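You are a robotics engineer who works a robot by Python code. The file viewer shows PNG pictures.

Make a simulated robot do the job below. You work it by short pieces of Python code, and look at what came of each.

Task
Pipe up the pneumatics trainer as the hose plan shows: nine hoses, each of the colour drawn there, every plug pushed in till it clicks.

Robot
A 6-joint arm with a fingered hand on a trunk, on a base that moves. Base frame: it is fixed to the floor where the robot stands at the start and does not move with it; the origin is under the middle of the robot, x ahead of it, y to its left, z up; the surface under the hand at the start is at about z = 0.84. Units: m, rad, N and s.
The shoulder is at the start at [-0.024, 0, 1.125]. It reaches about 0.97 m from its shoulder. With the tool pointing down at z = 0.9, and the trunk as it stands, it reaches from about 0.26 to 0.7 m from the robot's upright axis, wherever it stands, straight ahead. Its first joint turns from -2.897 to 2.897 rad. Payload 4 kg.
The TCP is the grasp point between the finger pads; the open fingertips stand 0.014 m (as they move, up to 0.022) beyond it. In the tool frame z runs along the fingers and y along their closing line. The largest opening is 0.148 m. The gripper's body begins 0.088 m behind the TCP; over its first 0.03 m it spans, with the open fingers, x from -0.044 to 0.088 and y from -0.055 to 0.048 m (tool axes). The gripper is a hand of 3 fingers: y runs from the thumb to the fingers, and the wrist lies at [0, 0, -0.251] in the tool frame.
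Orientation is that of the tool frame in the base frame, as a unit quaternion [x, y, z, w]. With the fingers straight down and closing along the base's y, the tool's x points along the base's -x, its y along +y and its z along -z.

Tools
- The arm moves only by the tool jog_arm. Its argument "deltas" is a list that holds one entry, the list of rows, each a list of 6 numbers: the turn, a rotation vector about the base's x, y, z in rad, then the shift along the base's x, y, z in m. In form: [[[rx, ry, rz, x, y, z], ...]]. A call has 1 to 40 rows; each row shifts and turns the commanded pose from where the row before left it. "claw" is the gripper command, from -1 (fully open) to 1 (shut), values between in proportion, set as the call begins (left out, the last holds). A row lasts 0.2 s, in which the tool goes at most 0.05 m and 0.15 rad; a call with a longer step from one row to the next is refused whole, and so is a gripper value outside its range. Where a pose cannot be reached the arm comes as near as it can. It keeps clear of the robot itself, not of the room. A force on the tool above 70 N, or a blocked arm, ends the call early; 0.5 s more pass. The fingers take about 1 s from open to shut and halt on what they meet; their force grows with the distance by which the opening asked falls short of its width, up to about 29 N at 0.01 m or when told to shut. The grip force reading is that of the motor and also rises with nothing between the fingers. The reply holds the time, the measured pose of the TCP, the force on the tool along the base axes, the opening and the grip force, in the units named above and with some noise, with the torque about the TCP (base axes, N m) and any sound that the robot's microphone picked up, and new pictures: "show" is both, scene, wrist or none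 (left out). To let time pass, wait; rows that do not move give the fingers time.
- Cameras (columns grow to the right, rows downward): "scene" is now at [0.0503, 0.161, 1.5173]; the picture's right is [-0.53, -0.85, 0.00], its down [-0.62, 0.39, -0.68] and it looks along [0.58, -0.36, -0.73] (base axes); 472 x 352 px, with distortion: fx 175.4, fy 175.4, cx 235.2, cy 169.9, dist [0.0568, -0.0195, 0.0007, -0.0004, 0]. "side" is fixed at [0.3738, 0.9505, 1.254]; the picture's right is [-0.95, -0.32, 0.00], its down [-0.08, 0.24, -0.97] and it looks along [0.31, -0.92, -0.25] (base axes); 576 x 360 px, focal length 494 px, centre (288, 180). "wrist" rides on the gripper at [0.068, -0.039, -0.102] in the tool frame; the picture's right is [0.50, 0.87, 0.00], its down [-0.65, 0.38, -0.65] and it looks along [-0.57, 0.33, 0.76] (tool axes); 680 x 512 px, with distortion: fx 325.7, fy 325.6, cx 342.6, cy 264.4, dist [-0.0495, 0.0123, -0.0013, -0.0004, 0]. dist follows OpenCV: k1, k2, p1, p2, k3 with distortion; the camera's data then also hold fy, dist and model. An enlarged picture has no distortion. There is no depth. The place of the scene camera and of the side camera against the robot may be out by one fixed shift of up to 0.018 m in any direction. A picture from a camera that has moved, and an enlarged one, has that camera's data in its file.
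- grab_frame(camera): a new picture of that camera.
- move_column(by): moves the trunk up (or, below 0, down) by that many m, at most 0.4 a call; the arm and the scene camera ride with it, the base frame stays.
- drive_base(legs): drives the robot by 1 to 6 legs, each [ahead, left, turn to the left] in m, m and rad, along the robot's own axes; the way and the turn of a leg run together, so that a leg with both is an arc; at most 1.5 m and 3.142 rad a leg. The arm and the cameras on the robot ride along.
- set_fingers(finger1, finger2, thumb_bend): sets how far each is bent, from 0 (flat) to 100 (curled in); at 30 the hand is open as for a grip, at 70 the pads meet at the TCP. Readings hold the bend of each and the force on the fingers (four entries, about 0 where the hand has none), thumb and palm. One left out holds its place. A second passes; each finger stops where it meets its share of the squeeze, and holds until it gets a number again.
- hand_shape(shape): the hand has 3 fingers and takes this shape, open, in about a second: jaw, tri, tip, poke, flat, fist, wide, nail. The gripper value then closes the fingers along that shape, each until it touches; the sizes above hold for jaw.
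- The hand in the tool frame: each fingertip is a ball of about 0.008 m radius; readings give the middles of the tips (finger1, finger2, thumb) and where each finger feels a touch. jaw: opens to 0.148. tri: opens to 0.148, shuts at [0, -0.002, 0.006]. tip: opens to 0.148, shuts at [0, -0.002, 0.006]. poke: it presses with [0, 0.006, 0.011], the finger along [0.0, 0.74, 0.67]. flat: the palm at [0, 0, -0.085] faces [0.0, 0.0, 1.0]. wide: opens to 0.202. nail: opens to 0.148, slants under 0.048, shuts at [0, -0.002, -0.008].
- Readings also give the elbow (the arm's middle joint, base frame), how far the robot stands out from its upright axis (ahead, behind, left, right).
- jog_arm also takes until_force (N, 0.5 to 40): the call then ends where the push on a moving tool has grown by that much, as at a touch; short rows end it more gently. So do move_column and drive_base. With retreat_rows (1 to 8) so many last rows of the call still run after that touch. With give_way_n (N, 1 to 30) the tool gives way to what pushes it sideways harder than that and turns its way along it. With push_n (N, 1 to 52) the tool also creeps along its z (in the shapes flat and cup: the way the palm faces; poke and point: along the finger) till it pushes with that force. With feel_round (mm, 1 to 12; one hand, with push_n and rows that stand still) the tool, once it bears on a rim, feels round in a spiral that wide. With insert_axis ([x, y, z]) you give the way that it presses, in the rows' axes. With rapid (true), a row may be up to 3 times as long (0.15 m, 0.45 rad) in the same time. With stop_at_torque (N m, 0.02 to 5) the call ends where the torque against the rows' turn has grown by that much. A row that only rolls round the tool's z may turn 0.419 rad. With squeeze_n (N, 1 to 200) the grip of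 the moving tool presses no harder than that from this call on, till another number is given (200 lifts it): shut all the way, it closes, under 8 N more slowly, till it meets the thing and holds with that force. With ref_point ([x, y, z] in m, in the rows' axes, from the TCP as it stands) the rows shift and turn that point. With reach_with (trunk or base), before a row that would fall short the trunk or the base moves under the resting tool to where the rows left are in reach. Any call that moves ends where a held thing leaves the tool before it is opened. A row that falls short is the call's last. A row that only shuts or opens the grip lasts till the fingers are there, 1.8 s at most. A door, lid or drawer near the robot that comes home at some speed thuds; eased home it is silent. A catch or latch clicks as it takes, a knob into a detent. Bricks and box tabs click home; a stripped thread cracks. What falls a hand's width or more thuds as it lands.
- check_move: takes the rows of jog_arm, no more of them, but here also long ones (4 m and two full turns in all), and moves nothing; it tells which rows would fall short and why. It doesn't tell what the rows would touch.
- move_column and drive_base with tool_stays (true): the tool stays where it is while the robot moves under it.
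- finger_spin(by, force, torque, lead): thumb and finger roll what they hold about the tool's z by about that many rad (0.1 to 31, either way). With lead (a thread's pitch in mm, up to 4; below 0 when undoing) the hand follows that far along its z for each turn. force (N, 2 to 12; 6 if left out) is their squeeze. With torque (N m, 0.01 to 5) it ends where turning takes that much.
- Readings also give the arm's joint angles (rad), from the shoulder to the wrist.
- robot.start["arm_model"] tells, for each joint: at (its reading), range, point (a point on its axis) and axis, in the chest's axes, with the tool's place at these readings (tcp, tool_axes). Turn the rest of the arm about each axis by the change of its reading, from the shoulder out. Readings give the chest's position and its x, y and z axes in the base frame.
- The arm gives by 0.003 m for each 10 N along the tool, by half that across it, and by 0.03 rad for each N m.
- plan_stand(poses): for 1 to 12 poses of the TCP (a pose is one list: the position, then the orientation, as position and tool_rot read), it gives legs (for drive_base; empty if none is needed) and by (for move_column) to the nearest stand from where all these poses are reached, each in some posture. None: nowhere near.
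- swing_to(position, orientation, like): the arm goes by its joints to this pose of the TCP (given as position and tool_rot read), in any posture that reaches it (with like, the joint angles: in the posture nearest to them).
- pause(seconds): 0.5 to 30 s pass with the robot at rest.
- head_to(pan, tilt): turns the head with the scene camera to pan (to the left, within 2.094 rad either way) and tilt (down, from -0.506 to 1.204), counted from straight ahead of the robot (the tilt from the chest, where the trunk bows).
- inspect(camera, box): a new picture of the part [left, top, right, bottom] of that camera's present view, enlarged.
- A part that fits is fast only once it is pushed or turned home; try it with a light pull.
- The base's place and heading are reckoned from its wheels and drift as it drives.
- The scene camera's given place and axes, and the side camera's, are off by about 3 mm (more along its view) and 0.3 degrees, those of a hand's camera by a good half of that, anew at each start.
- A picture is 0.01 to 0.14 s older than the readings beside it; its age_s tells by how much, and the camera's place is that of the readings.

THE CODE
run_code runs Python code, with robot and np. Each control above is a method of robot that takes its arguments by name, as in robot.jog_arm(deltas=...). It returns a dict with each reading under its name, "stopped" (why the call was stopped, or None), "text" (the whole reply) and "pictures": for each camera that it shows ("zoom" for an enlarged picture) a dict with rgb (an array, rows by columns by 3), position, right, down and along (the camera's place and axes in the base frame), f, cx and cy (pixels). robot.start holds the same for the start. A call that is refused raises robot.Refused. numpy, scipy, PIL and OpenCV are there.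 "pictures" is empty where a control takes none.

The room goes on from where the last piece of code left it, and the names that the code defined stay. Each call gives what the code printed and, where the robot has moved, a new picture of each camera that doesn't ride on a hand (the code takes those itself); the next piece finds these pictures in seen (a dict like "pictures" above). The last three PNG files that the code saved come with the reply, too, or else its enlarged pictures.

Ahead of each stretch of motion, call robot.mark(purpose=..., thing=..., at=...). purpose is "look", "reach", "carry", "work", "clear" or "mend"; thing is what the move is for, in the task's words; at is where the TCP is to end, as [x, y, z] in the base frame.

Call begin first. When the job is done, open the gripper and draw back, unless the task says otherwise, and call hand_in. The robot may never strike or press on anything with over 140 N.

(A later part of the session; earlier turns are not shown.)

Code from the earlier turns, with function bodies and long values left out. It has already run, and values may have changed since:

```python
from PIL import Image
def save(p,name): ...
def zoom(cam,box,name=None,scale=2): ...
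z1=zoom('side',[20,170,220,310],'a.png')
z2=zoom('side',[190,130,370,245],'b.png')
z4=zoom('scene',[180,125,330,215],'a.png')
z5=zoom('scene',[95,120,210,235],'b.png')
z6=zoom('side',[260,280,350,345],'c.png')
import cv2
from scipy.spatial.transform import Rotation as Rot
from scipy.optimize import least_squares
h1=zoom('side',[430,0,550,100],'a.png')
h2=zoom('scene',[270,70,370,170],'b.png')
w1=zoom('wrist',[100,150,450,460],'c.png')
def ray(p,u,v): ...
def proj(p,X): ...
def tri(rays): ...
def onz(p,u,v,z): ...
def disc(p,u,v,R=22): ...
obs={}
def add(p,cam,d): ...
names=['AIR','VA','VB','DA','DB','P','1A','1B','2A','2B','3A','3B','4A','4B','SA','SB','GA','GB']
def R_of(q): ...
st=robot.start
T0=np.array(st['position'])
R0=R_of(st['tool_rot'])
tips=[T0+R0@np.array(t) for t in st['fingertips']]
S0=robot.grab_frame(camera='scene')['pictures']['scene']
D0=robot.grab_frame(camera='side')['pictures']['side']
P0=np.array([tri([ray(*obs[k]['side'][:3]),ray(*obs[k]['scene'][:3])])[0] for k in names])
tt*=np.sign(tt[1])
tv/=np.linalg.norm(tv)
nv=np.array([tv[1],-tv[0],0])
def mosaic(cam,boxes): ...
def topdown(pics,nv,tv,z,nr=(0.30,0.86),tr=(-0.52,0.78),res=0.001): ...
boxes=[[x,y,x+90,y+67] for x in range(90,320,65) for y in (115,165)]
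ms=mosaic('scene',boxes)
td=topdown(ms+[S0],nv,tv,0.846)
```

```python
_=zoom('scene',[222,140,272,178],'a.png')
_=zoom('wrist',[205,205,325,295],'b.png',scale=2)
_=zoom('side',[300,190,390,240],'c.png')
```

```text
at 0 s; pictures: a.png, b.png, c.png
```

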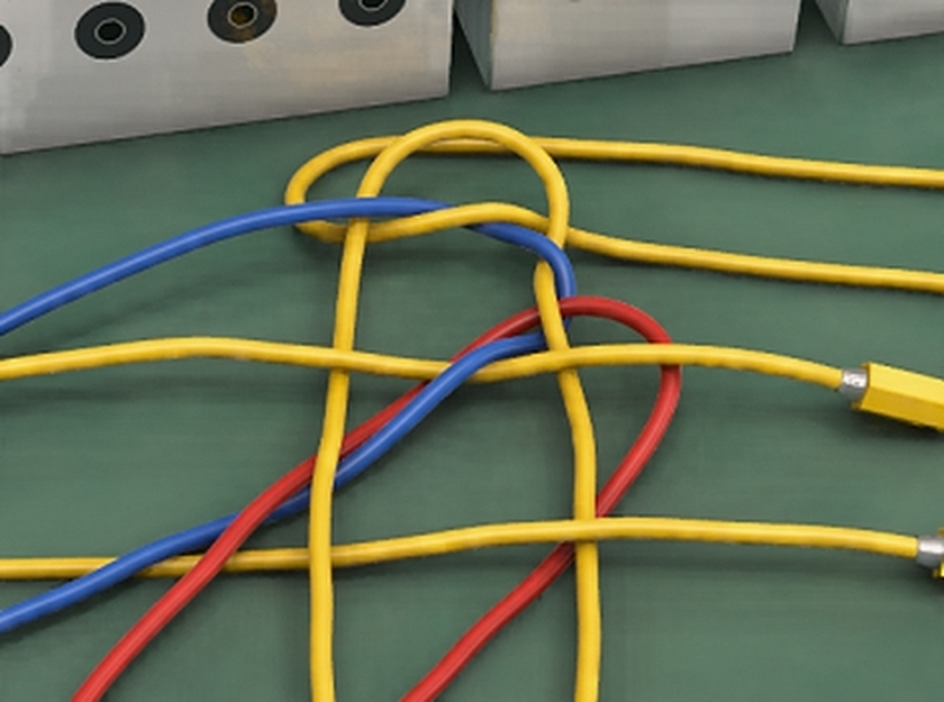

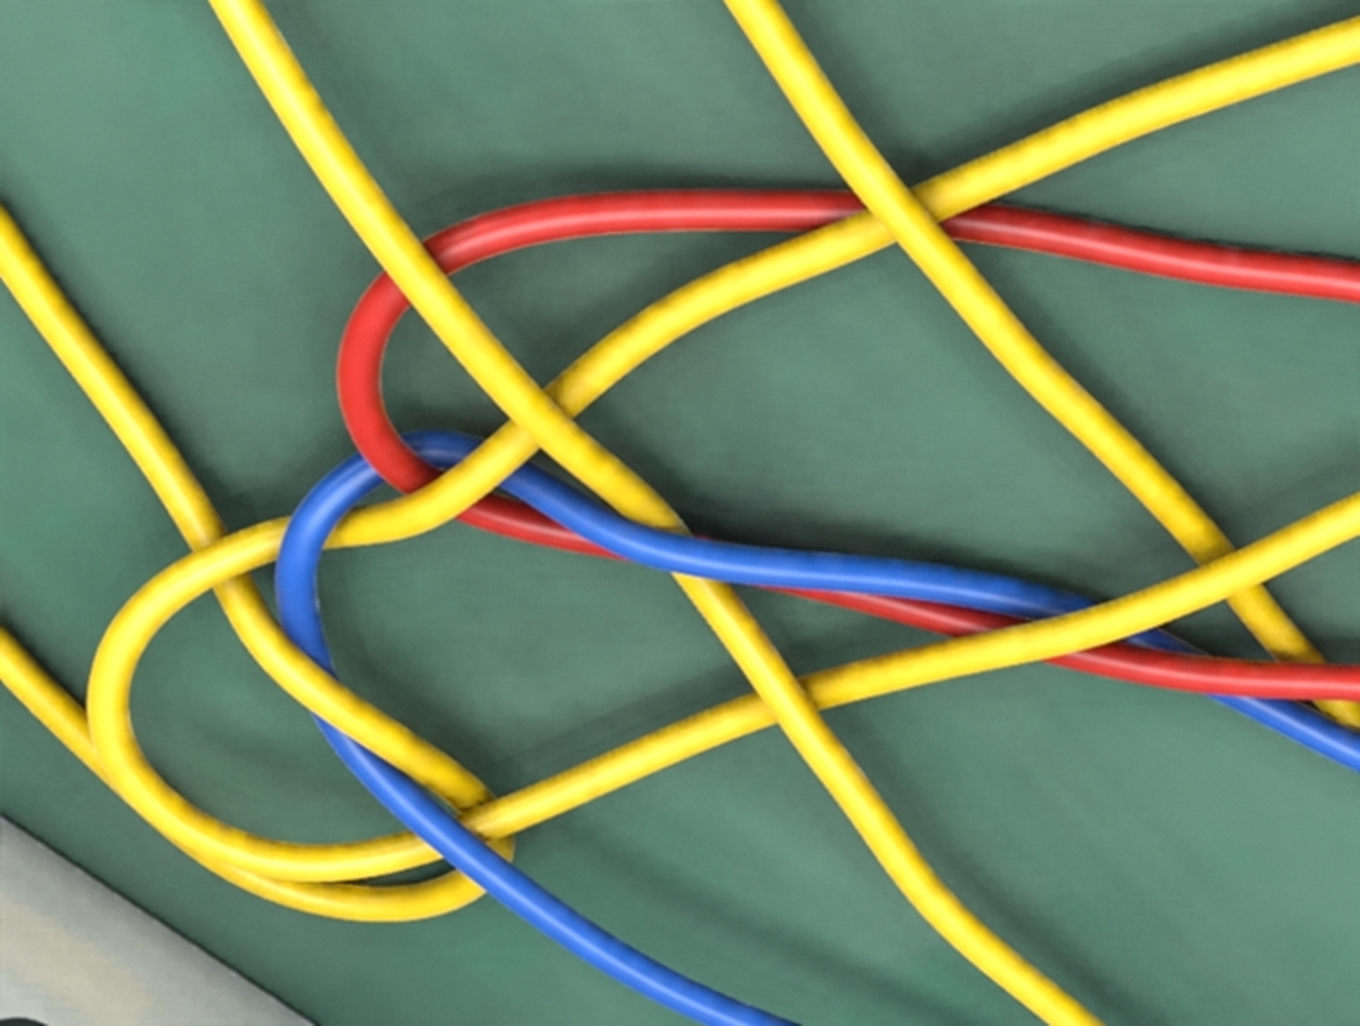

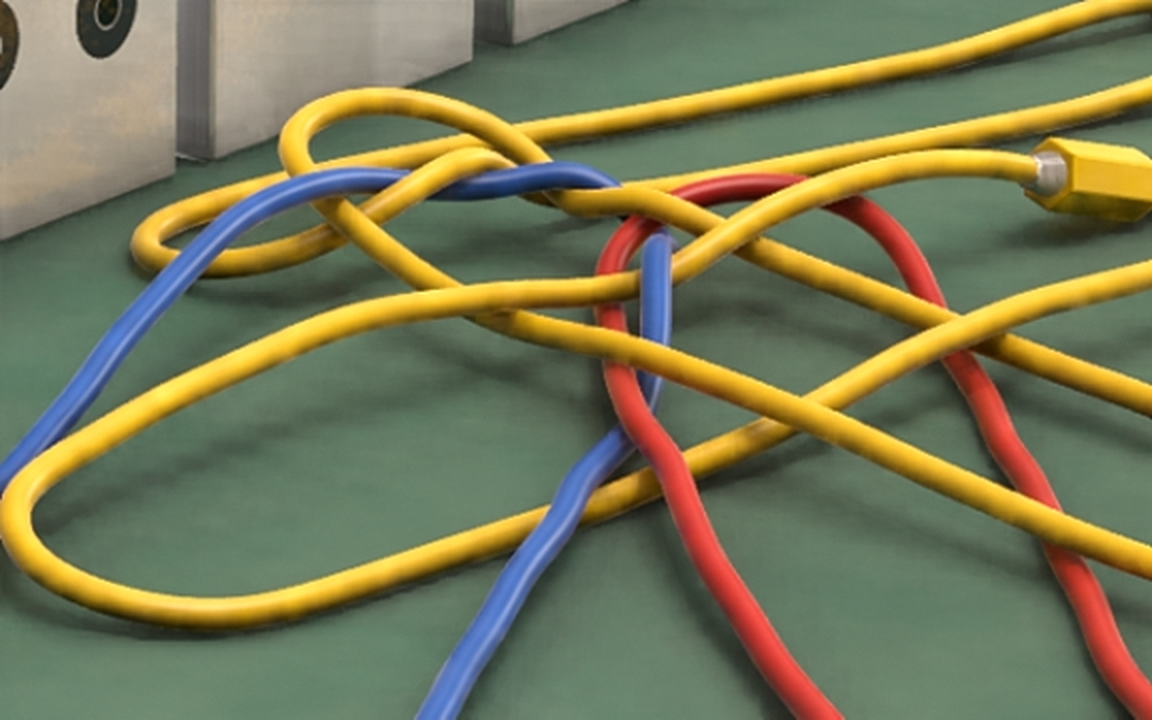

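```python
AM=robot.start['arm_model']; JI=[0,1,3,4,5,6]
q_at=np.array(AM['at'])[JI]; q_rng=np.array(AM['range'])[JI]; Jp=np.array(AM['point'])[JI]; Ja=np.array(AM['axis'])[JI]; Ja/=np.linalg.norm(Ja,axis=1)[:,None]
tcp0=np.array(AM['tcp']); Rt0=Rot.from_matrix(np.array(AM['tool_axes']).T).as_matrix()
def rodr(a,th):
    K=np.array([[0,-a[2],a[1]],[a[2],0,-a[0]],[-a[1],a[0],0]]); return np.eye(3)+np.sin(th)*K+(1-np.cos(th))*K@K
def fk(q,ch):
    R=ch[1].copy();p=ch[0].copy();ax=[];pt=[]
    for i in range(6):
        ax.append(R@Ja[i]);pt.append(R@Jp[i]+p)
        Ri=rodr(Ja[i],q[i]-q_at[i]); p=p+R@(Jp[i]-Ri@Jp[i]); R=R@Ri
    return R@tcp0+p,R@Rt0,np.array(ax),np.array(pt)
def ik(P,R,q,ch,it=60):
    q=np.array(q,float)
    for _ in range(it):
        p,Rr,ax,pt=fk(q,ch); e=np.r_[P-p,0.3*Rot.from_matrix(R@Rr.T).as_rotvec()]
        if np.linalg.norm(e)<1e-5: break
        J=np.r_[np.cross(ax,p-pt).T,0.3*ax.T]
        dq=J.T@np.linalg.solve(J@J.T+1e-5*np.eye(6),e); dq*=min(1,0.4/np.abs(dq).max()); q+=dq
    return q,np.linalg.norm(e)
def chest(r): return np.array(r['chest position']),Rot.from_matrix(np.array(r['chest axes']).T).as_matrix()
ch0=chest(robot.start); print(fk(q_at,ch0)[:2]); print(fk(q_at,ch0)[3])
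UP=np.array([0,0,1.])
TH=np.radians(45)
def dirv(yaw): return np.cos(yaw)*nv+np.sin(yaw)*tv
FR=np.array([np.cos(np.pi/6),0.5,0]); LF=np.array([0.5,-np.cos(np.pi/6),0])   # 'front' (finger1) and 'left' in tool axes
def Rgrip(a,th=None):
    th=TH if th is None else th
    l=np.cross(UP,a); l/=np.linalg.norm(l); u=np.cross(a,l)
    z=a*np.sin(th)-u*np.cos(th); f=a*np.cos(th)+u*np.sin(th)
    return np.c_[f,l,z]@np.c_[FR,LF,[0,0,1]].T
print(np.linalg.det(Rgrip(nv)))
B=lambda n,t,z: n*nv+t*tv+z*UP
plugs0={'B1a':(0.487,0.412,195),'B1b':(0.433,0.43,195),'Y1l':(0.418,0.69,18),'Y1r':(0.365,0.71,18),'B2f':(0.263,0.657,108),'B2n':(0.225,0.55,112),
'Rl':(0.183,0.47,140),'Rr':(0.148,0.43,135),'Y2l':(0.056,0.44,172),'Y2r':(0.007,0.43,160),'Y3f':(-0.16,0.63,-120),'Y3n':(-0.16,0.562,-115),
'Y4f':(-0.333,0.685,-112),'Y4n':(-0.315,0.634,-110),'B3f':(-0.298,0.453,-98),'B3n':(-0.289,0.397,-98),'B4l':(-0.375,0.815,18),'B4r':(-0.428,0.835,18)}
portT=dict(zip(names,P0@tv))
def solve_all(nb,tb,head,dz=0,verbose=False):
    Rz=rodr(UP,head); ch=(Rz@(ch0[0]+[0,0,dz])+B(nb,tb,0),Rz@ch0[1]); out={}
    tg={k:(B(n,t,0.855),np.radians(y)) for k,(t,n,y) in plugs0.items()}
    tg.update({k:(B(0.772,portT[k],0.898),0) for k in ['AIR','VB','DB','2A','4B','SB','GB']})
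    for k,(P,y) in tg.items():
        R=Rgrip(dirv(y)); W=P-0.251*R[:,2]; d=ch[1].T@(W-ch[0]); j1=-np.arctan2(d[1],d[0]-0.03)
        best=None
        for j6 in(-2,0,2):
            q,e=ik(P,R,[j1,0.5,1.5,0,1.0,j6],ch); q[5]=(q[5]+np.pi)%(2*np.pi)-np.pi;q[3]=(q[3]+np.pi)%(2*np.pi)-np.pi
            m=np.minimum(q-q_rng[:,0],q_rng[:,1]-q).min()
            s=m if e<1e-3 else -9
            if best is None or s>best[0]+1e-3: best=(s,q)
        out[k]=best
    return out
o=solve_all(0.10,0.14,0.0)
for k,v in o.items(): print(k,round(v[0],2),v[1].round(2))
```

```text
(array([ 0.3145, -0.2817,  1.184 ]), array([[-1.    , -0.0001,  0.0006],
       [-0.0001,  1.    , -0.0001],
       [-0.0006, -0.0001, -1.    ]]))
[[-0.0469 -0.0001  0.959 ]
 [-0.0248 -0.0001  1.125 ]
 [ 0.068  -0.0421  1.4874]
 [ 0.1533 -0.1217  1.4953]
 [ 0.3143 -0.2817  1.4346]
 [ 0.3144 -0.2817  1.3646]]
1.0
B1a 0.42 [-0.31  1.06  1.11  0.25  1.59 -1.77]
B1b 0.46 [-0.23  1.01  1.21  0.2   1.55 -1.85]
Y1l 0.77 [-0.12  0.77  1.79  0.37 -0.35  0.8 ]
Y1r 0.76 [-0.01  0.76  1.8   0.11 -0.35  0.98]
B2f 0.72 [ 0.41  1.03  1.17  0.81  1.29 -1.33]
B2n 0.84 [ 0.48  0.85  1.62  0.8   1.17 -1.6 ]
Rl 0.74 [ 0.47  0.83  1.67  0.47  1.27 -1.84]
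Rr 0.73 [ 0.57  0.78  1.83  0.49  1.19 -1.91]
Y2l 0.66 [ 0.53  0.86  1.6   0.03  1.35 -2.17]
Y2r 0.65 [ 0.69  0.88  1.59  0.08  1.36 -2.15]
Y3f 0.0 [ 0.56  1.1   1.04 -0.71  1.27 -3.  ]
Y3n 0.14 [ 0.58  0.91  1.48 -0.84  1.03 -2.86]
Y4f -9 [ 0.77  1.63 -0.05 -0.68  1.48  2.66]
Y4n 0.01 [ 0.77  1.19  0.88 -0.8   1.09  2.99]
B3f 0.35 [ 0.91  0.79  1.89 -1.52  0.61 -2.65]
B3n 0.49 [ 0.96  0.73  2.07 -1.75  0.6  -2.43]
B4l -9 [ 1.13  1.68 -0.1   0.76  1.14 -0.14]
B4r -9 [ 1.16  1.67 -0.1   0.71  1.15 -0.11]
AIR 0.28 [-0.41  1.37  0.31 -0.77  0.86  2.17]
VB 0.3 [-0.25  0.93  1.23 -1.26  0.46  2.7 ]
DB -0.11 [-0.07  0.8   1.53 -1.75  0.31  3.11]
2A 0.82 [ 0.27  0.71  1.74  0.17 -0.22  0.97]
4B 0.77 [ 0.66  0.77  1.65  2.09  0.31 -1.22]
SB 1.12 [ 0.85  0.88  1.44  1.61  0.41 -0.85]
GB 1.0 [ 1.01  1.06  1.08  1.21  0.57 -0.52]
at 0 s; pictures: none, as the robot has not moved
```

```python
def bt(X): X=np.array(X); return np.stack([X@nv,X@tv,X[...,2]],-1)
def onplane(p,u,v,nrm,c):
    o,d=ray(p,u,v); return o+d*(c-o@nrm)/(d@nrm)
for nm,uv in [('FL leg',(141,286)),('RL leg',(133,276)),('FR leg',(305,247)),('nb leg',(338,238))]:
    print(nm,bt(onz(S0,*uv,0)))
for nm,uv in [('wheelL',(233,318)),('wheelR',(268,290)),('body',(255,315))]:
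    print(nm,onz(S0,*uv,0.1),onz(S0,*uv,0.3))
for uv in [(385,172),(365,190),(330,255),(326,275),(303,290),(302,315)]:
    print(uv,onplane(S0,*uv,np.array([0,1,0]),0.06),onplane(S0,*uv,np.array([0,1,0]),0.0))
# block faces
for nm,p,uv in [('AIR tl',z1,(186,364)),('AIR br',z1,(511,561)),('AIR bl',z1,(228,669)),('V tl',z2,(130,399)),('V bl',z2,(141,686)),('G tr',z2,(1070,128)),('G br',z2,(1064,335))]:
    print(nm,bt(onplane(p,uv[0]/2,uv[1]/2,nv,0.796)))
X=onplane(z1,186/2,364/2,nv,0.796); print('AIR back',bt(onz(z1,90/2,318/2,X[2])))
for uv,uv2 in [((149,31),(141,57)),((300,39),(257,52)),((157,173),(162,123))]:
    print('sign',bt(tri([ray(D0,*uv),ray(S0,*uv2)])[0]))
print('knob',bt(tri([ray(D0,62,208),ray(S0,109.5,136)])[0]),'rod',bt(tri([ray(D0,123,188),ray(S0,134,131)])[0]),'btn',bt(tri([ray(D0,227,170),ray(S0,190,127)])[0]))
Image.fromarray(S0['rgb']).resize((1416,1056),Image.LANCZOS).save('a.png')
```

```text
FL leg [0.402  0.7743 0.    ]
RL leg [0.4804 0.8422 0.    ]
FR leg [ 0.4097 -0.5091  0.    ]
nb leg [ 0.4262 -0.8191  0.    ]
wheelL [0.1382 0.1213 0.1   ] [0.1258 0.1269 0.3   ]
wheelR [ 0.1331 -0.1487  0.1   ] [ 0.1214 -0.105   0.3   ]
body [ 0.0783 -0.0003  0.1   ] [0.0744 0.0225 0.3   ]
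(385, 172) [0.0628 0.06   1.4472] [0.0702 0.     1.4056]
(365, 190) [0.064 0.06  1.43 ] [0.0722 0.     1.3782]
(330, 255) [0.0513 0.06   1.3477] [0.052 0.    1.247]
(326, 275) [0.0416 0.06   1.3155] [0.0365 0.     1.1957]
(303, 290) [0.0427 0.06   1.2352] [0.0381 0.     1.0677]
(302, 315) [0.0197 0.06   1.1649] [0.0016 0.     0.9556]
AIR tl [0.796  0.6857 0.9597]
AIR br [0.796  0.5832 0.8538]
AIR bl [0.796  0.685  0.8538]
V tl [0.796  0.3303 0.9596]
V bl [0.796  0.3307 0.8543]
G tr [ 0.796  -0.2921  0.9607]
G br [ 0.796  -0.2936  0.8542]
AIR back [0.862  0.6859 0.9597]
sign [0.9016 0.3787 1.2954]
sign [ 0.8956 -0.1184  1.2918]
sign [0.8932 0.3868 0.9973]
knob [0.8323 0.6308 0.9896] rod [0.8301 0.5126 1.0027] btn [0.8299 0.241  0.9904]
at 0 s; pictures: a.png
```

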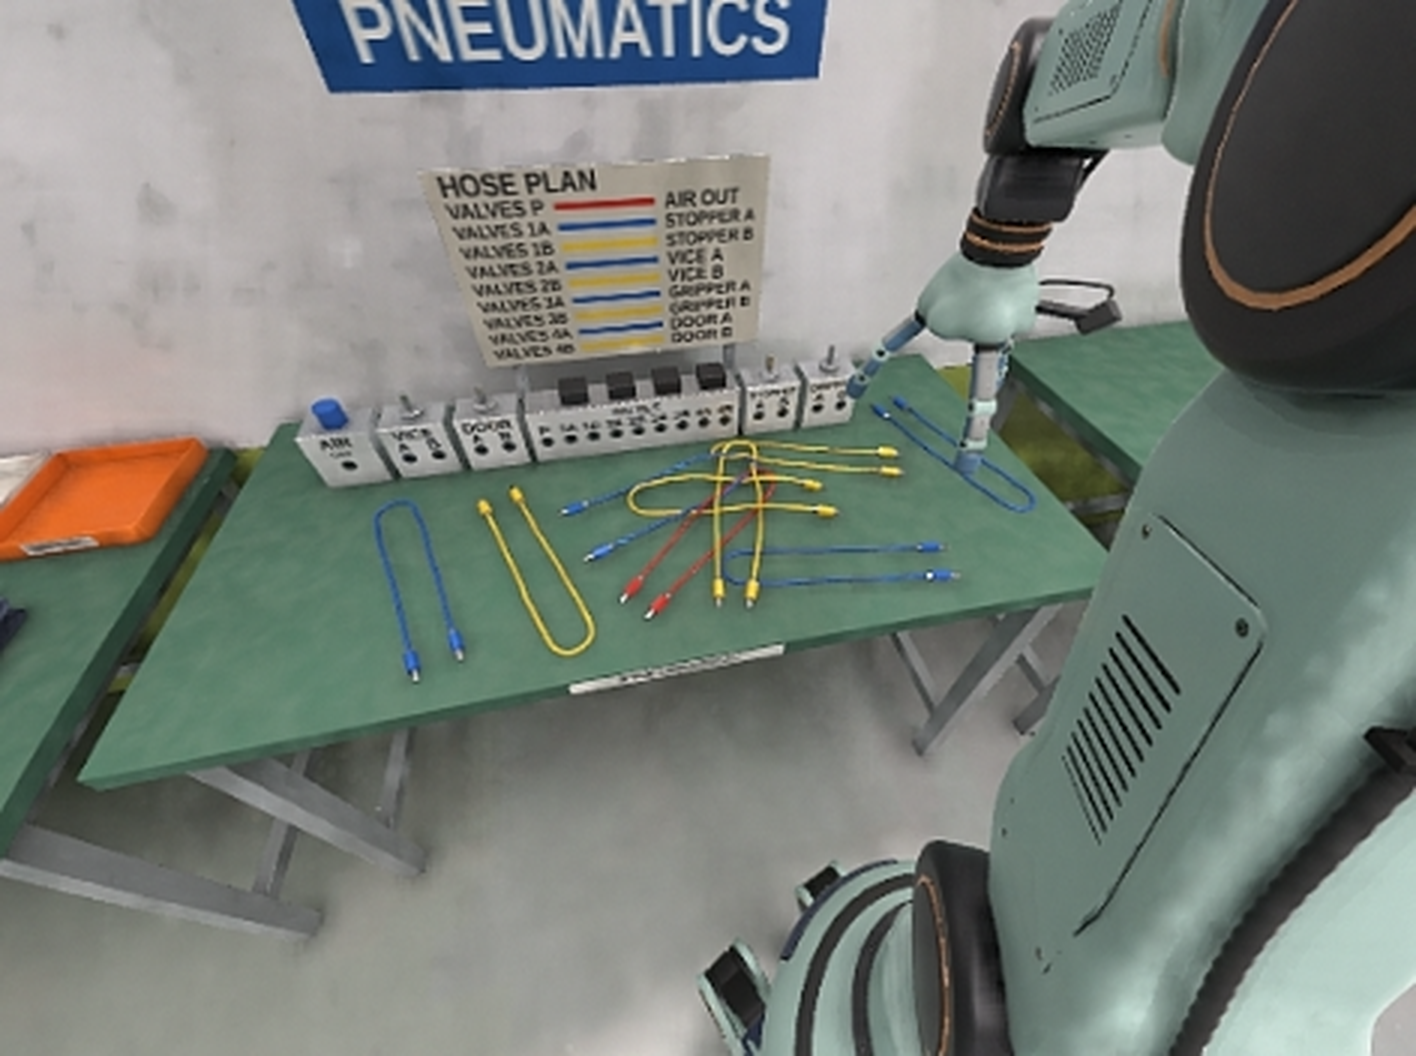

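```python
def ik_branch(P,R,ch,sgn):
    W=P-0.251*R[:,2]; d=ch[1].T@(W-ch[0]); j1=-np.arctan2(d[1],d[0]-0.03)
    res=None
    for j4 in (0.01,1.3,-1.3):
        for j6 in(-2,0,2):
            q,e=ik(P,R,[j1,0.5,1.7,j4,0.8,j6],ch)
            if e<1e-4 and q[2]>-0.1: res=q;break
        if res is not None: break
    if res is None: return None
    q=res
    if np.sign(q[4])!=sgn: q[3]+=np.pi;q[5]+=np.pi;q[4]*=-1
    q[[3,5]]=(q[[3,5]]+np.pi)%(2*np.pi)-np.pi
    return ik(P,R,q,ch)[0]
def table(nb,tb,head,th,keys,dz=0):
    Rz=rodr(UP,head); ch=(Rz@(ch0[0]+[0,0,dz])+B(nb,tb,0),Rz@ch0[1])
    for k in keys:
        if k in plugs0: t,n,y=plugs0[k]; P=B(n,t,0.85)
        else: P=B(0.775,portT[k],0.885); y=0
        R=Rgrip(dirv(np.radians(y)),np.radians(th)); s=k.ljust(4)
        for sg in(-1,1):
            q=ik_branch(P,R,ch,sg)
            if q is None: s+=' none';continue
            m=np.minimum(q-q_rng[:,0],q_rng[:,1]-q).min(); s+=f"  {m:5.2f} {q.round(2)}"
        print(s)
table(0.18,0.2,0,48,list(plugs0)[:16]+names[:16],0.03)
print(); table(0.18,-0.1,0,48,list(plugs0)[8:]+names[3:],0.03)
```

```text
B1a   -0.01 [-0.3   0.95  1.54 -2.87 -1.32  1.28]   0.68 [-0.3   0.95  1.53  0.27  1.32 -1.86]
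B1b   -0.07 [-0.21  0.93  1.61 -2.93 -1.3   1.21]   0.71 [-0.21  0.93  1.61  0.21  1.3  -1.93]
Y1l    0.44 [-0.08  0.77  2.13  0.15 -0.73  1.01]  -0.13 [-0.08  0.77  2.13 -2.99  0.73 -2.13]
Y1r    0.44 [ 0.06  0.77  2.13 -0.02 -0.73  1.06]  -0.26 [ 0.06  0.77  2.13  3.12  0.73 -2.08]
B2f    0.56 [ 0.53  0.99  1.48 -2.3  -1.22  1.54]   0.79 [ 0.53  0.99  1.48  0.84  1.22 -1.6 ]
B2n    0.51 [ 0.63  0.88  1.82 -2.35 -1.12  1.29]   0.75 [ 0.63  0.88  1.82  0.79  1.12 -1.85]
Rl     0.14 [ 0.61  0.86  1.86 -2.72 -1.15  1.12]   0.71 [ 0.61  0.86  1.86  0.42  1.15 -2.02]
Rr     0.13 [ 0.74  0.84  1.97 -2.73 -1.08  1.06]   0.60 [ 0.74  0.84  1.97  0.41  1.08 -2.08]
Y2l   -0.20 [ 0.67  0.89  1.78  3.07 -1.19  0.9 ]   0.76 [ 0.67  0.89  1.78 -0.08  1.19 -2.24]
Y2r   -0.25 [ 0.84  0.93  1.71  3.11 -1.24  0.9 ]   0.76 [ 0.84  0.93  1.71 -0.03  1.24 -2.24]
Y3f    0.59 [ 0.67  1.05  1.33  2.27 -1.07  0.29]   0.15 [ 0.67  1.05  1.33 -0.87  1.07 -2.85]
Y3n    0.80 [ 0.7   0.92  1.69  2.07 -0.88  0.48]   0.34 [ 0.7   0.92  1.69 -1.08  0.88 -2.67]
Y4f    0.57 [ 0.87  1.37  0.64  2.3  -1.1  -0.22]   0.08 [ 0.87  1.37  0.64 -0.85  1.1   2.92]
Y4n    0.72 [ 0.89  1.16  1.13  2.14 -0.9   0.02]  -0.12 [ 0.89  1.16  1.13 -1.    0.9  -3.13]
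B3f    0.60 [ 1.08  0.88  1.96  1.17 -0.62  0.82]   0.60 [ 1.08  0.88  1.96 -1.97  0.62 -2.32]
B3n    0.45 [ 1.16  0.85  2.11  0.95 -0.67  1.01]   0.45 [ 1.16  0.85  2.11 -2.2   0.67 -2.13]
AIR    1.05 [-0.43  1.01  1.26  1.66 -0.6  -0.08]  -0.06 [-0.43  1.01  1.26 -1.48  0.6   3.06]
VA     0.99 [-0.31  0.88  1.57  1.28 -0.53  0.26]   0.12 [-0.31  0.88  1.57 -1.86  0.53 -2.88]
VB     0.87 [-0.24  0.83  1.69  1.09 -0.52  0.43]   0.29 [-0.24  0.83  1.69 -2.05  0.52 -2.72]
DA     0.73 [-0.12  0.77  1.84  0.79 -0.52  0.65]   0.51 [-0.12  0.77  1.84 -2.35  0.52 -2.49]
DB     0.66 [-0.03  0.75  1.91  0.6  -0.53  0.78]   0.32 [-0.03  0.75  1.91 -2.54  0.53 -2.36]
P      0.58 [ 0.1   0.72  1.99  0.35 -0.55  0.93]   0.07 [ 0.11  0.72  1.99 -2.79  0.55 -2.21]
1A     0.55 [ 0.2   0.72  2.02  0.2  -0.56  1.01]  -0.08 [ 0.2   0.72  2.02 -2.94  0.56 -2.13]
1B     0.53 [ 0.29  0.72  2.03  0.05 -0.57  1.08]  -0.23 [ 0.29  0.72  2.03 -3.09  0.57 -2.06]
2A     0.53 [ 0.38  0.72  2.03 -0.09 -0.57  1.15]  -0.19 [ 0.38  0.72  2.03  3.05  0.57 -1.99]
2B     0.54 [ 0.48  0.73  2.02 -0.24 -0.58  1.21]  -0.04 [ 0.48  0.73  2.02  2.9   0.58 -1.93]
3A     0.57 [ 0.57  0.74  2.   -0.38 -0.58  1.28]   0.10 [ 0.57  0.74  2.    2.76  0.58 -1.86]
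3B     0.61 [ 0.66  0.76  1.96 -0.52 -0.57  1.36]   0.24 [ 0.66  0.76  1.96  2.62  0.57 -1.78]
4A     0.66 [ 0.74  0.79  1.9  -0.67 -0.57  1.44]   0.39 [ 0.74  0.79  1.9   2.47  0.57 -1.7 ]
4B     0.73 [ 0.82  0.82  1.84 -0.82 -0.57  1.53]   0.54 [ 0.82  0.82  1.84  2.32  0.57 -1.61]
SA     0.86 [ 0.94  0.88  1.7  -1.07 -0.57  1.71]   0.79 [ 0.94  0.88  1.7   2.08  0.57 -1.43]
SB     0.98 [ 1.01  0.93  1.59 -1.24 -0.58  1.85]   0.96 [ 1.01  0.93  1.59  1.9   0.58 -1.29]

Y2l    0.07 [ 0.07  0.86  1.8  -2.79 -1.17  1.2 ]   0.76 [ 0.07  0.86  1.8   0.35  1.17 -1.95]
Y2r    0.14 [ 0.23  0.82  1.94 -2.72 -1.08  1.15]   0.63 [ 0.23  0.82  1.94  0.42  1.08 -1.99]
Y3f    0.33 [ 0.16  0.99  1.43  2.54 -1.27  0.58]   0.44 [ 0.16  0.99  1.43 -0.61  1.27 -2.56]
Y3n    0.41 [ 0.12  0.87  1.77  2.45 -1.09  0.71]   0.57 [ 0.12  0.87  1.77 -0.69  1.09 -2.43]
Y4f    0.55 [ 0.43  1.04  1.32  2.31 -1.14  0.33]   0.19 [ 0.43  1.04  1.32 -0.83  1.14 -2.81]
Y4n    0.63 [ 0.41  0.94  1.59  2.24 -1.03  0.48]   0.34 [ 0.41  0.94  1.59 -0.9   1.03 -2.67]
B3f    0.22 [ 0.36  0.75  2.35  1.64 -0.78  1.15]   0.22 [ 0.36  0.75  2.35 -1.5   0.78 -1.99]
B3n    0.06 [ 0.32  0.76  2.5   1.51 -0.78  1.39]   0.06 [ 0.32  0.76  2.5  -1.64  0.78 -1.75]
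B4l    1.01 [ 0.93  1.05  1.42 -1.49 -0.7   1.91]   1.01 [ 0.93  1.05  1.42  1.65  0.7  -1.23]
B4r    0.88 [ 0.98  1.15  1.17 -1.69 -0.74  2.12]   0.91 [ 0.98  1.15  1.17  1.45  0.74 -1.02]
DA     0.80 [-0.52  1.2   0.84  1.97 -0.73 -0.42]   0.28 [-0.52  1.2   0.84 -1.17  0.73  2.72]
DB     0.98 [-0.47  1.08  1.11  1.8  -0.65 -0.22]   0.08 [-0.47  1.08  1.11 -1.35  0.65  2.92]
P      1.10 [-0.4   0.96  1.38  1.54 -0.57  0.03]  -0.11 [-0.4   0.96  1.38 -1.6   0.57 -3.11]
1A     1.06 [-0.34  0.9   1.51  1.37 -0.54  0.18]   0.04 [-0.34  0.9   1.51 -1.77  0.54 -2.96]
1B     0.94 [-0.29  0.86  1.62  1.2  -0.53  0.33]   0.19 [-0.29  0.86  1.62 -1.94  0.53 -2.81]
2A     0.84 [-0.22  0.82  1.72  1.03 -0.52  0.47]   0.33 [-0.22  0.82  1.72 -2.11  0.52 -2.67]
2B     0.76 [-0.15  0.78  1.81  0.86 -0.52  0.6 ]   0.46 [-0.15  0.78  1.81 -2.28  0.52 -2.54]
3A     0.69 [-0.08  0.76  1.88  0.69 -0.52  0.72]   0.41 [-0.08  0.76  1.88 -2.45  0.52 -2.42]
3B     0.63 [ 0.01  0.74  1.94  0.53 -0.53  0.83]   0.25 [ 0.01  0.74  1.94 -2.62  0.53 -2.32]
4A     0.58 [ 0.09  0.73  1.98  0.37 -0.55  0.92]   0.09 [ 0.09  0.73  1.98 -2.77  0.55 -2.22]
4B     0.55 [ 0.18  0.72  2.01  0.22 -0.56  1.  ]  -0.06 [ 0.18  0.72  2.01 -2.92  0.56 -2.14]
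SA     0.53 [ 0.33  0.72  2.03 -0.02 -0.57  1.11]  -0.26 [ 0.33  0.72  2.03  3.12  0.57 -2.03]
SB     0.54 [ 0.44  0.72  2.03 -0.18 -0.58  1.19]  -0.10 [ 0.44  0.72  2.03  2.96  0.58 -1.95]
GA     0.58 [ 0.6   0.75  1.98 -0.43 -0.58  1.31]   0.15 [ 0.6   0.75  1.98  2.72  0.58 -1.84]
GB     0.63 [ 0.7   0.77  1.93 -0.59 -0.57  1.39]   0.31 [ 0.7   0.77  1.93  2.55  0.57 -1.75]
at 0 s; pictures: none, as the robot has not moved
```

```python
tg=B(0.18,0.10,0); print(tg)
robot.mark(purpose='reach',thing='blue hose',at=[0.519,-0.251,1.185])
r=robot.drive_base(legs=[[float(tg[0]),float(tg[1]),0.0]]); print(r['text'])
cur=r
W1=robot.grab_frame(camera='wrist')['pictures']['wrist']; save(W1,'c.png')
```

```text
[0.2036 0.0307 0.    ]
clock: 2.0
position: [0.5163, -0.2512, 1.1844]
tool_rot: [0.001, 1.0, 0.0, 0.0]
wrist_force: [-0.1, -0.9, 0.3]
moment: [-0.03, 0.05, -0.04]
finger_gap: 0.1479
gripper_force: 0.0
shape: jaw
bend: [30.0, 30.0, 30.0]
finger forces: [0.0, 0.0, 0.0, 0.1, 0.0, 0.0]
fingertips: [[0.0705, 0.0411, 0.006], [-0.0703, 0.0407, 0.0054], [-0.0001, -0.082, 0.0066]]
joint angles: [0.763, 0.061, 0.0, 1.676, 0.094, 1.309, -2.353]
elbow: [0.2684, -0.0136, 1.4883]
trunk travel left (down, up): [-0.275, 0.042]
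robot x, y, heading: [0.2019, 0.0296, 0.003]
stands out: [0.398, 0.277, 0.36, 0.372]
chest position: [0.1472, 0.0305, 1.1288]
chest axes: [[0.9911, 0.0006, -0.1328], [-0.0006, 1.0, -0.0002], [0.1328, 0.0002, 0.9911]]
head pan, tilt: [-0.56, 0.817]
at 2 s; pictures: scene, side, c.png
```

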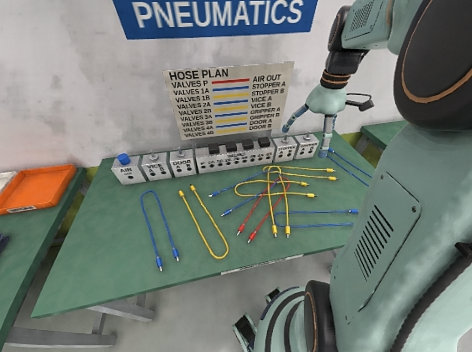

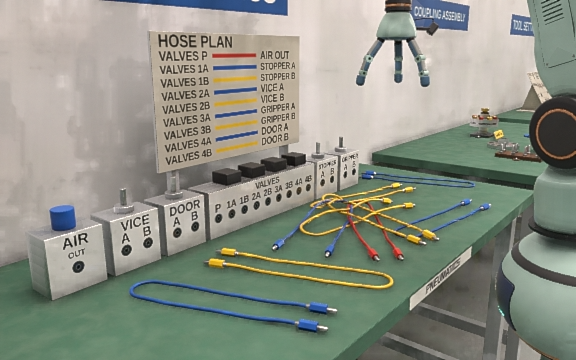

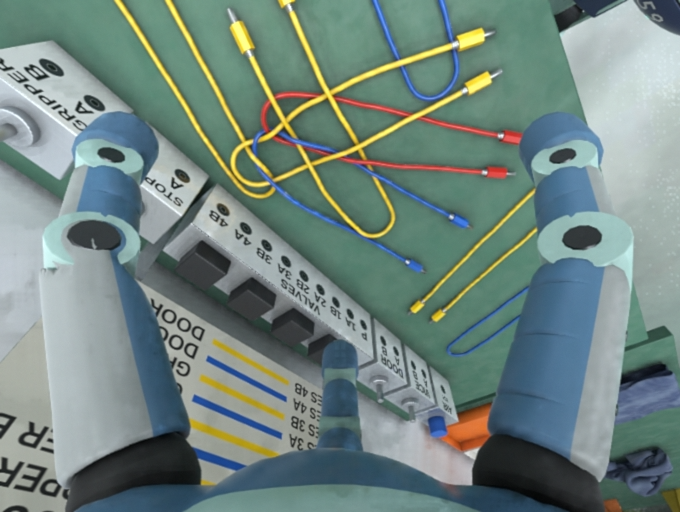

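```python
from scipy import ndimage as ni
o,d=ray(D0,497,272); c=np.array([0.2019,0.0296]); print('bulge side dist',np.cross(d[:2]/np.linalg.norm(d[:2]),c-o[:2]), 'z',o[2]+d[2]/np.linalg.norm(d[:2])*np.linalg.norm(c-o[:2]))
def zoom_at(cam,full,X,half):
    uv=proj(full,X); H,W=full['rgb'].shape[:2]; c=(uv.min(0)+uv.max(0))/2; hw=max(half,(uv.max(0)-uv.min(0))[0]/2+half*0.3,((uv.max(0)-uv.min(0))[1]/2+half*0.3)*W/H); hh=hw*H/W
    cx=np.clip(c[0],hw,W-hw); cy=np.clip(c[1],hh,H-hh)
    return robot.inspect(camera=cam,box=[int(max(0,cx-hw)),int(max(0,cy-hh)),int(min(W,cx+hw)),int(min(H,cy+hh))])['pictures']['zoom']
def sample(p,X):
    uv=proj(p,X.reshape(-1,3)).reshape(X.shape[:-1]+(2,)).astype(np.float32)
    return cv2.remap(p['rgb'],uv[...,0]-.5,uv[...,1]-.5,cv2.INTER_LINEAR,borderValue=(255,0,255))
def meas_port(p,X,Rr=0.012,search=0.006,res=0.0002):
    h=Rr+search+0.004; g=np.arange(-h,h+res/2,res); A,Z=np.meshgrid(g,g)
    im=sample(p,X-A[...,None]*tv-Z[...,None]*UP); G=ni.gaussian_filter(im.astype(float).mean(2),1.0)
    angs=np.linspace(0,2*np.pi,72,endpoint=False); cs,sn=np.cos(angs),np.sin(angs)
    S=lambda x,y: ni.map_coordinates(G,[(y+h)/res,(x+h)/res],order=1,mode='nearest')
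    gs=np.arange(-search,search+1e-9,0.0005); CX,CY=np.meshgrid(gs,gs); CX=CX.ravel()[:,None];CY=CY.ravel()[:,None]
    sc=np.clip(S(CX+(Rr+.0012)*cs,CY+(Rr+.0012)*sn)-S(CX+(Rr-.0012)*cs,CY+(Rr-.0012)*sn),-20,50).mean(1)
    i=sc.argmax(); c=np.array([CX[i,0],CY[i,0],Rr])
    rs=np.arange(-0.0016,0.00161,0.0001)
    for _ in range(2):
        pr=S(c[0]+(c[2]+rs[:,None])*cs,c[1]+(c[2]+rs[:,None])*sn); dg=np.clip(np.diff(pr,axis=0),0,None)**2
        re=((rs[:-1,None]+0.00005)*dg).sum(0)/(dg.sum(0)+1e-9); ok=(pr[-1]-pr[0])>25
        if ok.sum()<20: return None
        pts=np.c_[c[0]+(c[2]+re)*cs,c[1]+(c[2]+re)*sn][ok]
        f=least_squares(lambda v:np.r_[np.hypot(*(pts-v[:2]).T)-v[2],1.0*(v[2]-Rr)]*1e3,c,loss='cauchy',f_scale=0.15,x_scale=1e-3); c=f.x
    inl=(np.abs(f.fun[:-1])<0.3).sum()
    Y=X-c[0]*tv-c[1]*UP
    return dict(X=Y,uv=proj(p,Y)[0],r=c[2],n=inl,im=im)
def cam_only(p): return {k:v for k,v in p.items() if k!='rgb'}
OB=[]  # (cam,stand,port,camera dict,uv)
for k in names:
    for cam,(p,u,v,n) in obs[k].items():
        m=meas_port(p,onplane(p,u,v,nv,0.796),search=0.003)
        if m and m['n']>40: OB.append((cam,0,k,cam_only(p),m['uv']))
        else: print('skip',k,cam)
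        if cam=='side' and m: print(k,round(m['r']*1e3,2),m['n'],end='; ')
S1=robot.grab_frame(camera='scene')['pictures']['scene']
guess={'scene':np.array([-0.004,0,0.0]),'wrist':np.array([0.008,-0.006,-0.007])}
for cam,full,half in(('scene',S1,40),('wrist',W1,57)):
    for i,k in enumerate(names):
        X=P0[i]+guess[cam]; uv=proj(full,X)[0]
        p=zoom_at(cam,full,X,half); m=meas_port(p,X,search=0.014)
        print(cam,k,None if m is None else (((bt(m['X'])-bt(P0[i]))*1e3).round(1),round(m['r']*1e3,2),m['n']))
        if m and m['n']>50: OB.append((cam,1,k,cam_only(p),m['uv']))
```

```text
bulge side dist -0.0722044429927939 z 0.8578699198540736
AIR 10.84 72; VA 10.86 72; VB 10.83 72; DA 10.88 70; DB 10.8 69; P 10.82 72; 1A 10.84 72; 1B 10.78 72; 2A 10.85 72; 2B 10.78 72; 3A 10.83 72; 3B 10.85 72; 4A 10.84 69; 4B 10.89 72; SA 10.87 67; SB 10.85 65; GA 10.84 69; GB 10.84 63; scene AIR (array([-3.7, -2.5,  1.4]), np.float64(11.03), np.int64(72))
scene VA (array([-3.7, -2. ,  1. ]), np.float64(11.06), np.int64(72))
scene VB (array([-3.7, -1.9,  0.7]), np.float64(11.03), np.int64(72))
scene DA (array([-3.7, -1.6,  0.5]), np.float64(11.12), np.int64(72))
scene DB (array([-3.7, -1.4,  0.2]), np.float64(11.05), np.int64(72))
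scene P (array([-3.7, -1.2,  0.5]), np.float64(11.03), np.int64(72))
scene 1A (array([-3.7, -1.5,  0.5]), np.float64(11.08), np.int64(71))
scene 1B (array([-3.7, -1.1,  0.4]), np.float64(11.05), np.int64(70))
scene 2A (array([-3.7, -1.1,  0.1]), np.float64(11.1), np.int64(72))
scene 2B (array([-3.7, -0.9,  0.3]), np.float64(11.04), np.int64(71))
scene 3A (array([-3.7, -0.9, -0.1]), np.float64(11.12), np.int64(70))
scene 3B (array([-3.7, -0.8,  0.1]), np.float64(11.03), np.int64(70))
scene 4A (array([-3.7, -0.6,  0.1]), np.float64(11.09), np.int64(71))
scene 4B (array([-3.7, -0.5,  0.3]), np.float64(11.04), np.int64(69))
scene SA (array([-3.7, -0.6, -0.5]), np.float64(11.12), np.int64(71))
scene SB (array([-3.7, -0.2,  0.1]), np.float64(11.07), np.int64(71))
scene GA (array([-3.7,  0. ,  0.1]), np.float64(11.13), np.int64(72))
scene GB (array([-3.7,  0.3,  0.1]), np.float64(11.01), np.int64(71))
wrist AIR (array([  9.6, -20.3,  -0.9]), np.float64(10.64), np.int64(72))
wrist VA (array([  9.6, -16.7,  -1.5]), np.float64(10.65), np.int64(72))
wrist VB (array([  9.6, -14.7,  -1.9]), np.float64(10.65), np.int64(72))
wrist DA (array([  9.6, -12.3,  -2.3]), np.float64(10.73), np.int64(72))
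wrist DB (array([  9.6, -10.6,  -2.7]), np.float64(10.72), np.int64(72))
wrist P (array([ 9.6, -8.7, -3.1]), np.float64(10.71), np.int64(72))
wrist 1A (array([ 9.6, -8.5, -3.2]), np.float64(10.78), np.int64(72))
wrist 1B (array([ 9.6, -6.8, -3.6]), np.float64(10.76), np.int64(72))
wrist 2A (array([ 9.6, -6.2, -4. ]), np.float64(10.81), np.int64(72))
wrist 2B (array([ 9.6, -5.3, -4. ]), np.float64(10.78), np.int64(72))
wrist 3A (array([ 9.6, -4.6, -4.2]), np.float64(10.83), np.int64(72))
wrist 3B (array([ 9.6, -3.7, -4.6]), np.float64(10.81), np.int64(72))
wrist 4A (array([ 9.6, -3.2, -4.4]), np.float64(10.85), np.int64(72))
wrist 4B (array([ 9.6, -2.7, -4.4]), np.float64(10.82), np.int64(72))
wrist SA (array([ 9.6, -1.6, -5.2]), np.float64(10.92), np.int64(72))
wrist SB (array([9.6, 0.6, 6.8]), np.float64(12.08), np.int64(11))
wrist GA (array([ 9.6, -0.3, -4.8]), np.float64(10.9), np.int64(72))
wrist GB (array([ 9.6,  0.3, -5. ]), np.float64(10.87), np.int64(72))
at 2 s; pictures: 068_zoom.png, 069_zoom.png, 070_zoom.png
```

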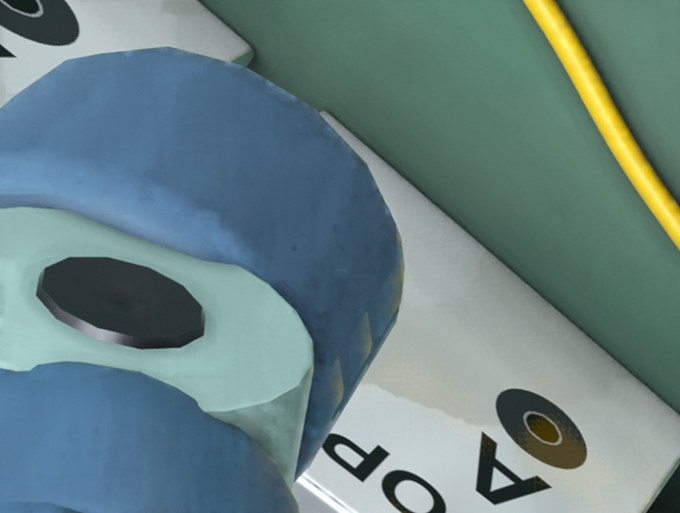

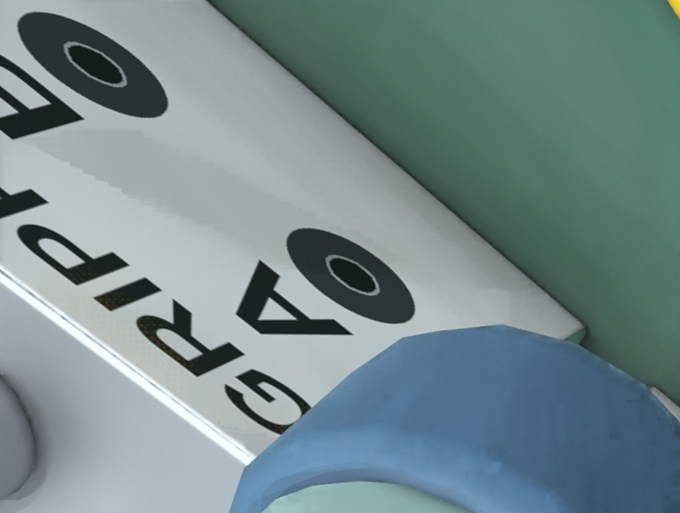

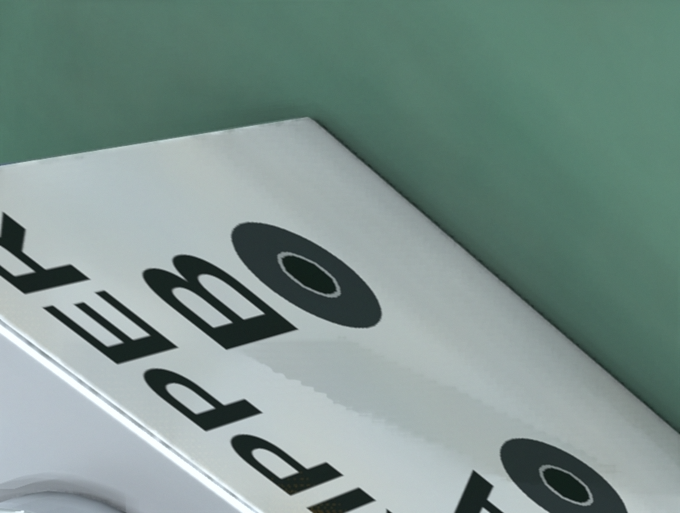

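```python
PT=dict(zip(names,[.5,.404,.356,.284,.236,.168,.126,.084,.042,0,-.042,-.084,-.126,-.168,-.236,-.284,-.356,-.404]))
def corr(p,c):
    M=np.c_[p['right'],p['down'],p['along']]; M=Rot.from_matrix(M).as_matrix(); q=dict(p)
    q['position']=np.array(p['position'])+M@c[:3]; M=M@Rot.from_rotvec(c[3:6]).as_matrix()
    q['right'],q['down'],q['along']=M.T; return q
def portX(b,z,k): return np.array([b[0]-np.sin(b[2])*PT[k],b[1]+np.cos(b[2])*PT[k],z])
CI={'side':0,'scene':1,'wrist':2}
def BA(OB,nst,verbose=True):
    b0=[P0[9][0],P0[9][1],np.radians(-20.49)]
    x0=np.r_[np.zeros(18),0.885,np.tile(b0,nst)]
    def res(x):
        out=[]
        for cam,s,k,p,uv in OB:
            X=portX(x[19+3*s:22+3*s],x[18],k); q=corr(p,x[6*CI[cam]:6*CI[cam]+6]); D=np.linalg.norm(X-q['position'])
            out.append((proj(q,X)[0]-uv)/p['f']*D/np.hypot(0.0002,0.0005*D))
        pr=[x[0:3]/0.012,x[3:6]/0.005,x[6:9]/0.012,x[9:12]/0.005,x[12:15]/0.0017,x[15:18]/0.003]
        for s in range(1,nst): pr.append((x[19+3*s:22+3*s]-x[16+3*s:19+3*s])/[0.006,0.006,0.006])
        return np.r_[np.concatenate(out),np.concatenate(pr)]
    f=least_squares(res,x0,loss='soft_l1',x_scale=1e-3); x=f.x
    if verbose:
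        sd=np.sqrt(np.diag(np.linalg.inv(f.jac.T@f.jac)))
        print('rms',np.sqrt(np.mean(f.fun[:2*len(OB)]**2)))
        for c in CI: print(c,(x[6*CI[c]:6*CI[c]+6]*1e3).round(1),(sd[6*CI[c]:6*CI[c]+6]*1e3).round(1))
        print('z',x[18],sd[18],'bench',x[19:].reshape(-1,3),sd[-3:])
    return x
xba=BA(OB,2)
CC={c:xba[6*i:6*i+6] for c,i in CI.items()}; ZP=xba[18]; bench=xba[22:25]
for c,p in(('side',D0),('scene',S0)): print(c,corr(p,CC[c])['position']-p['position'])
print(proj(corr(h1,CC['side']),tips)*2,proj(corr(h2,CC['scene']),tips)*2)
# table height from box foot
for nm,p,uv in [('AIR bl',z1,(228,669)),('V bl',z2,(141,686)),('AIR tl',z1,(186,364))]:
    b=xba[19:22]; n_=np.array([np.cos(b[2]),np.sin(b[2]),0]); print(nm,onplane(corr(p,CC['side']),uv[0]/2,uv[1]/2,n_,n_[:2]@b[:2]))
X1=tri([ray(corr(z6,CC['side']),826/2,547/2),ray(corr(z5,CC['scene']),387/2,646/2)]);print(X1)
```

```text
rms 0.19748092403467557
side [-6.9  6.2  4.9 -3.  -1.   1.3] [4.2 4.8 2.8 3.5 3.  4.1]
scene [-4.   2.6 17.2  8.6  0.   2.7] [2.2 2.2 1.9 1.6 1.9 1.9]
wrist [ 0.1  0.  -0.4 -0.6  2.2  0. ] [1.7 1.7 1.7 0.8 2.  2. ]
z 0.8830517981763729 0.0017707528985055135 bench [[ 0.8056 -0.1585 -0.3611]
 [ 0.8048 -0.1584 -0.3603]] [0.0018 0.002  0.0025]
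side [ 0.0075 -0.0009 -0.0072]
scene [ 0.0105 -0.0018 -0.0143]
[[814.902  600.8345]
 [320.9131 590.4258]
 [543.1563 576.9159]] [[497.0289 589.7833]
 [244.9996 415.6132]
 [549.1779 410.2921]]
AIR bl [1.0004 0.3574 0.8405]
V bl [0.8743 0.0235 0.8406]
AIR tl [1.0005 0.3577 0.9476]
(array([0.5351, 0.3066, 0.8452]), [np.float64(0.00024779364616541697), np.float64(0.0002477936461656126)])
at 2 s; pictures: none, as the robot has not moved
```

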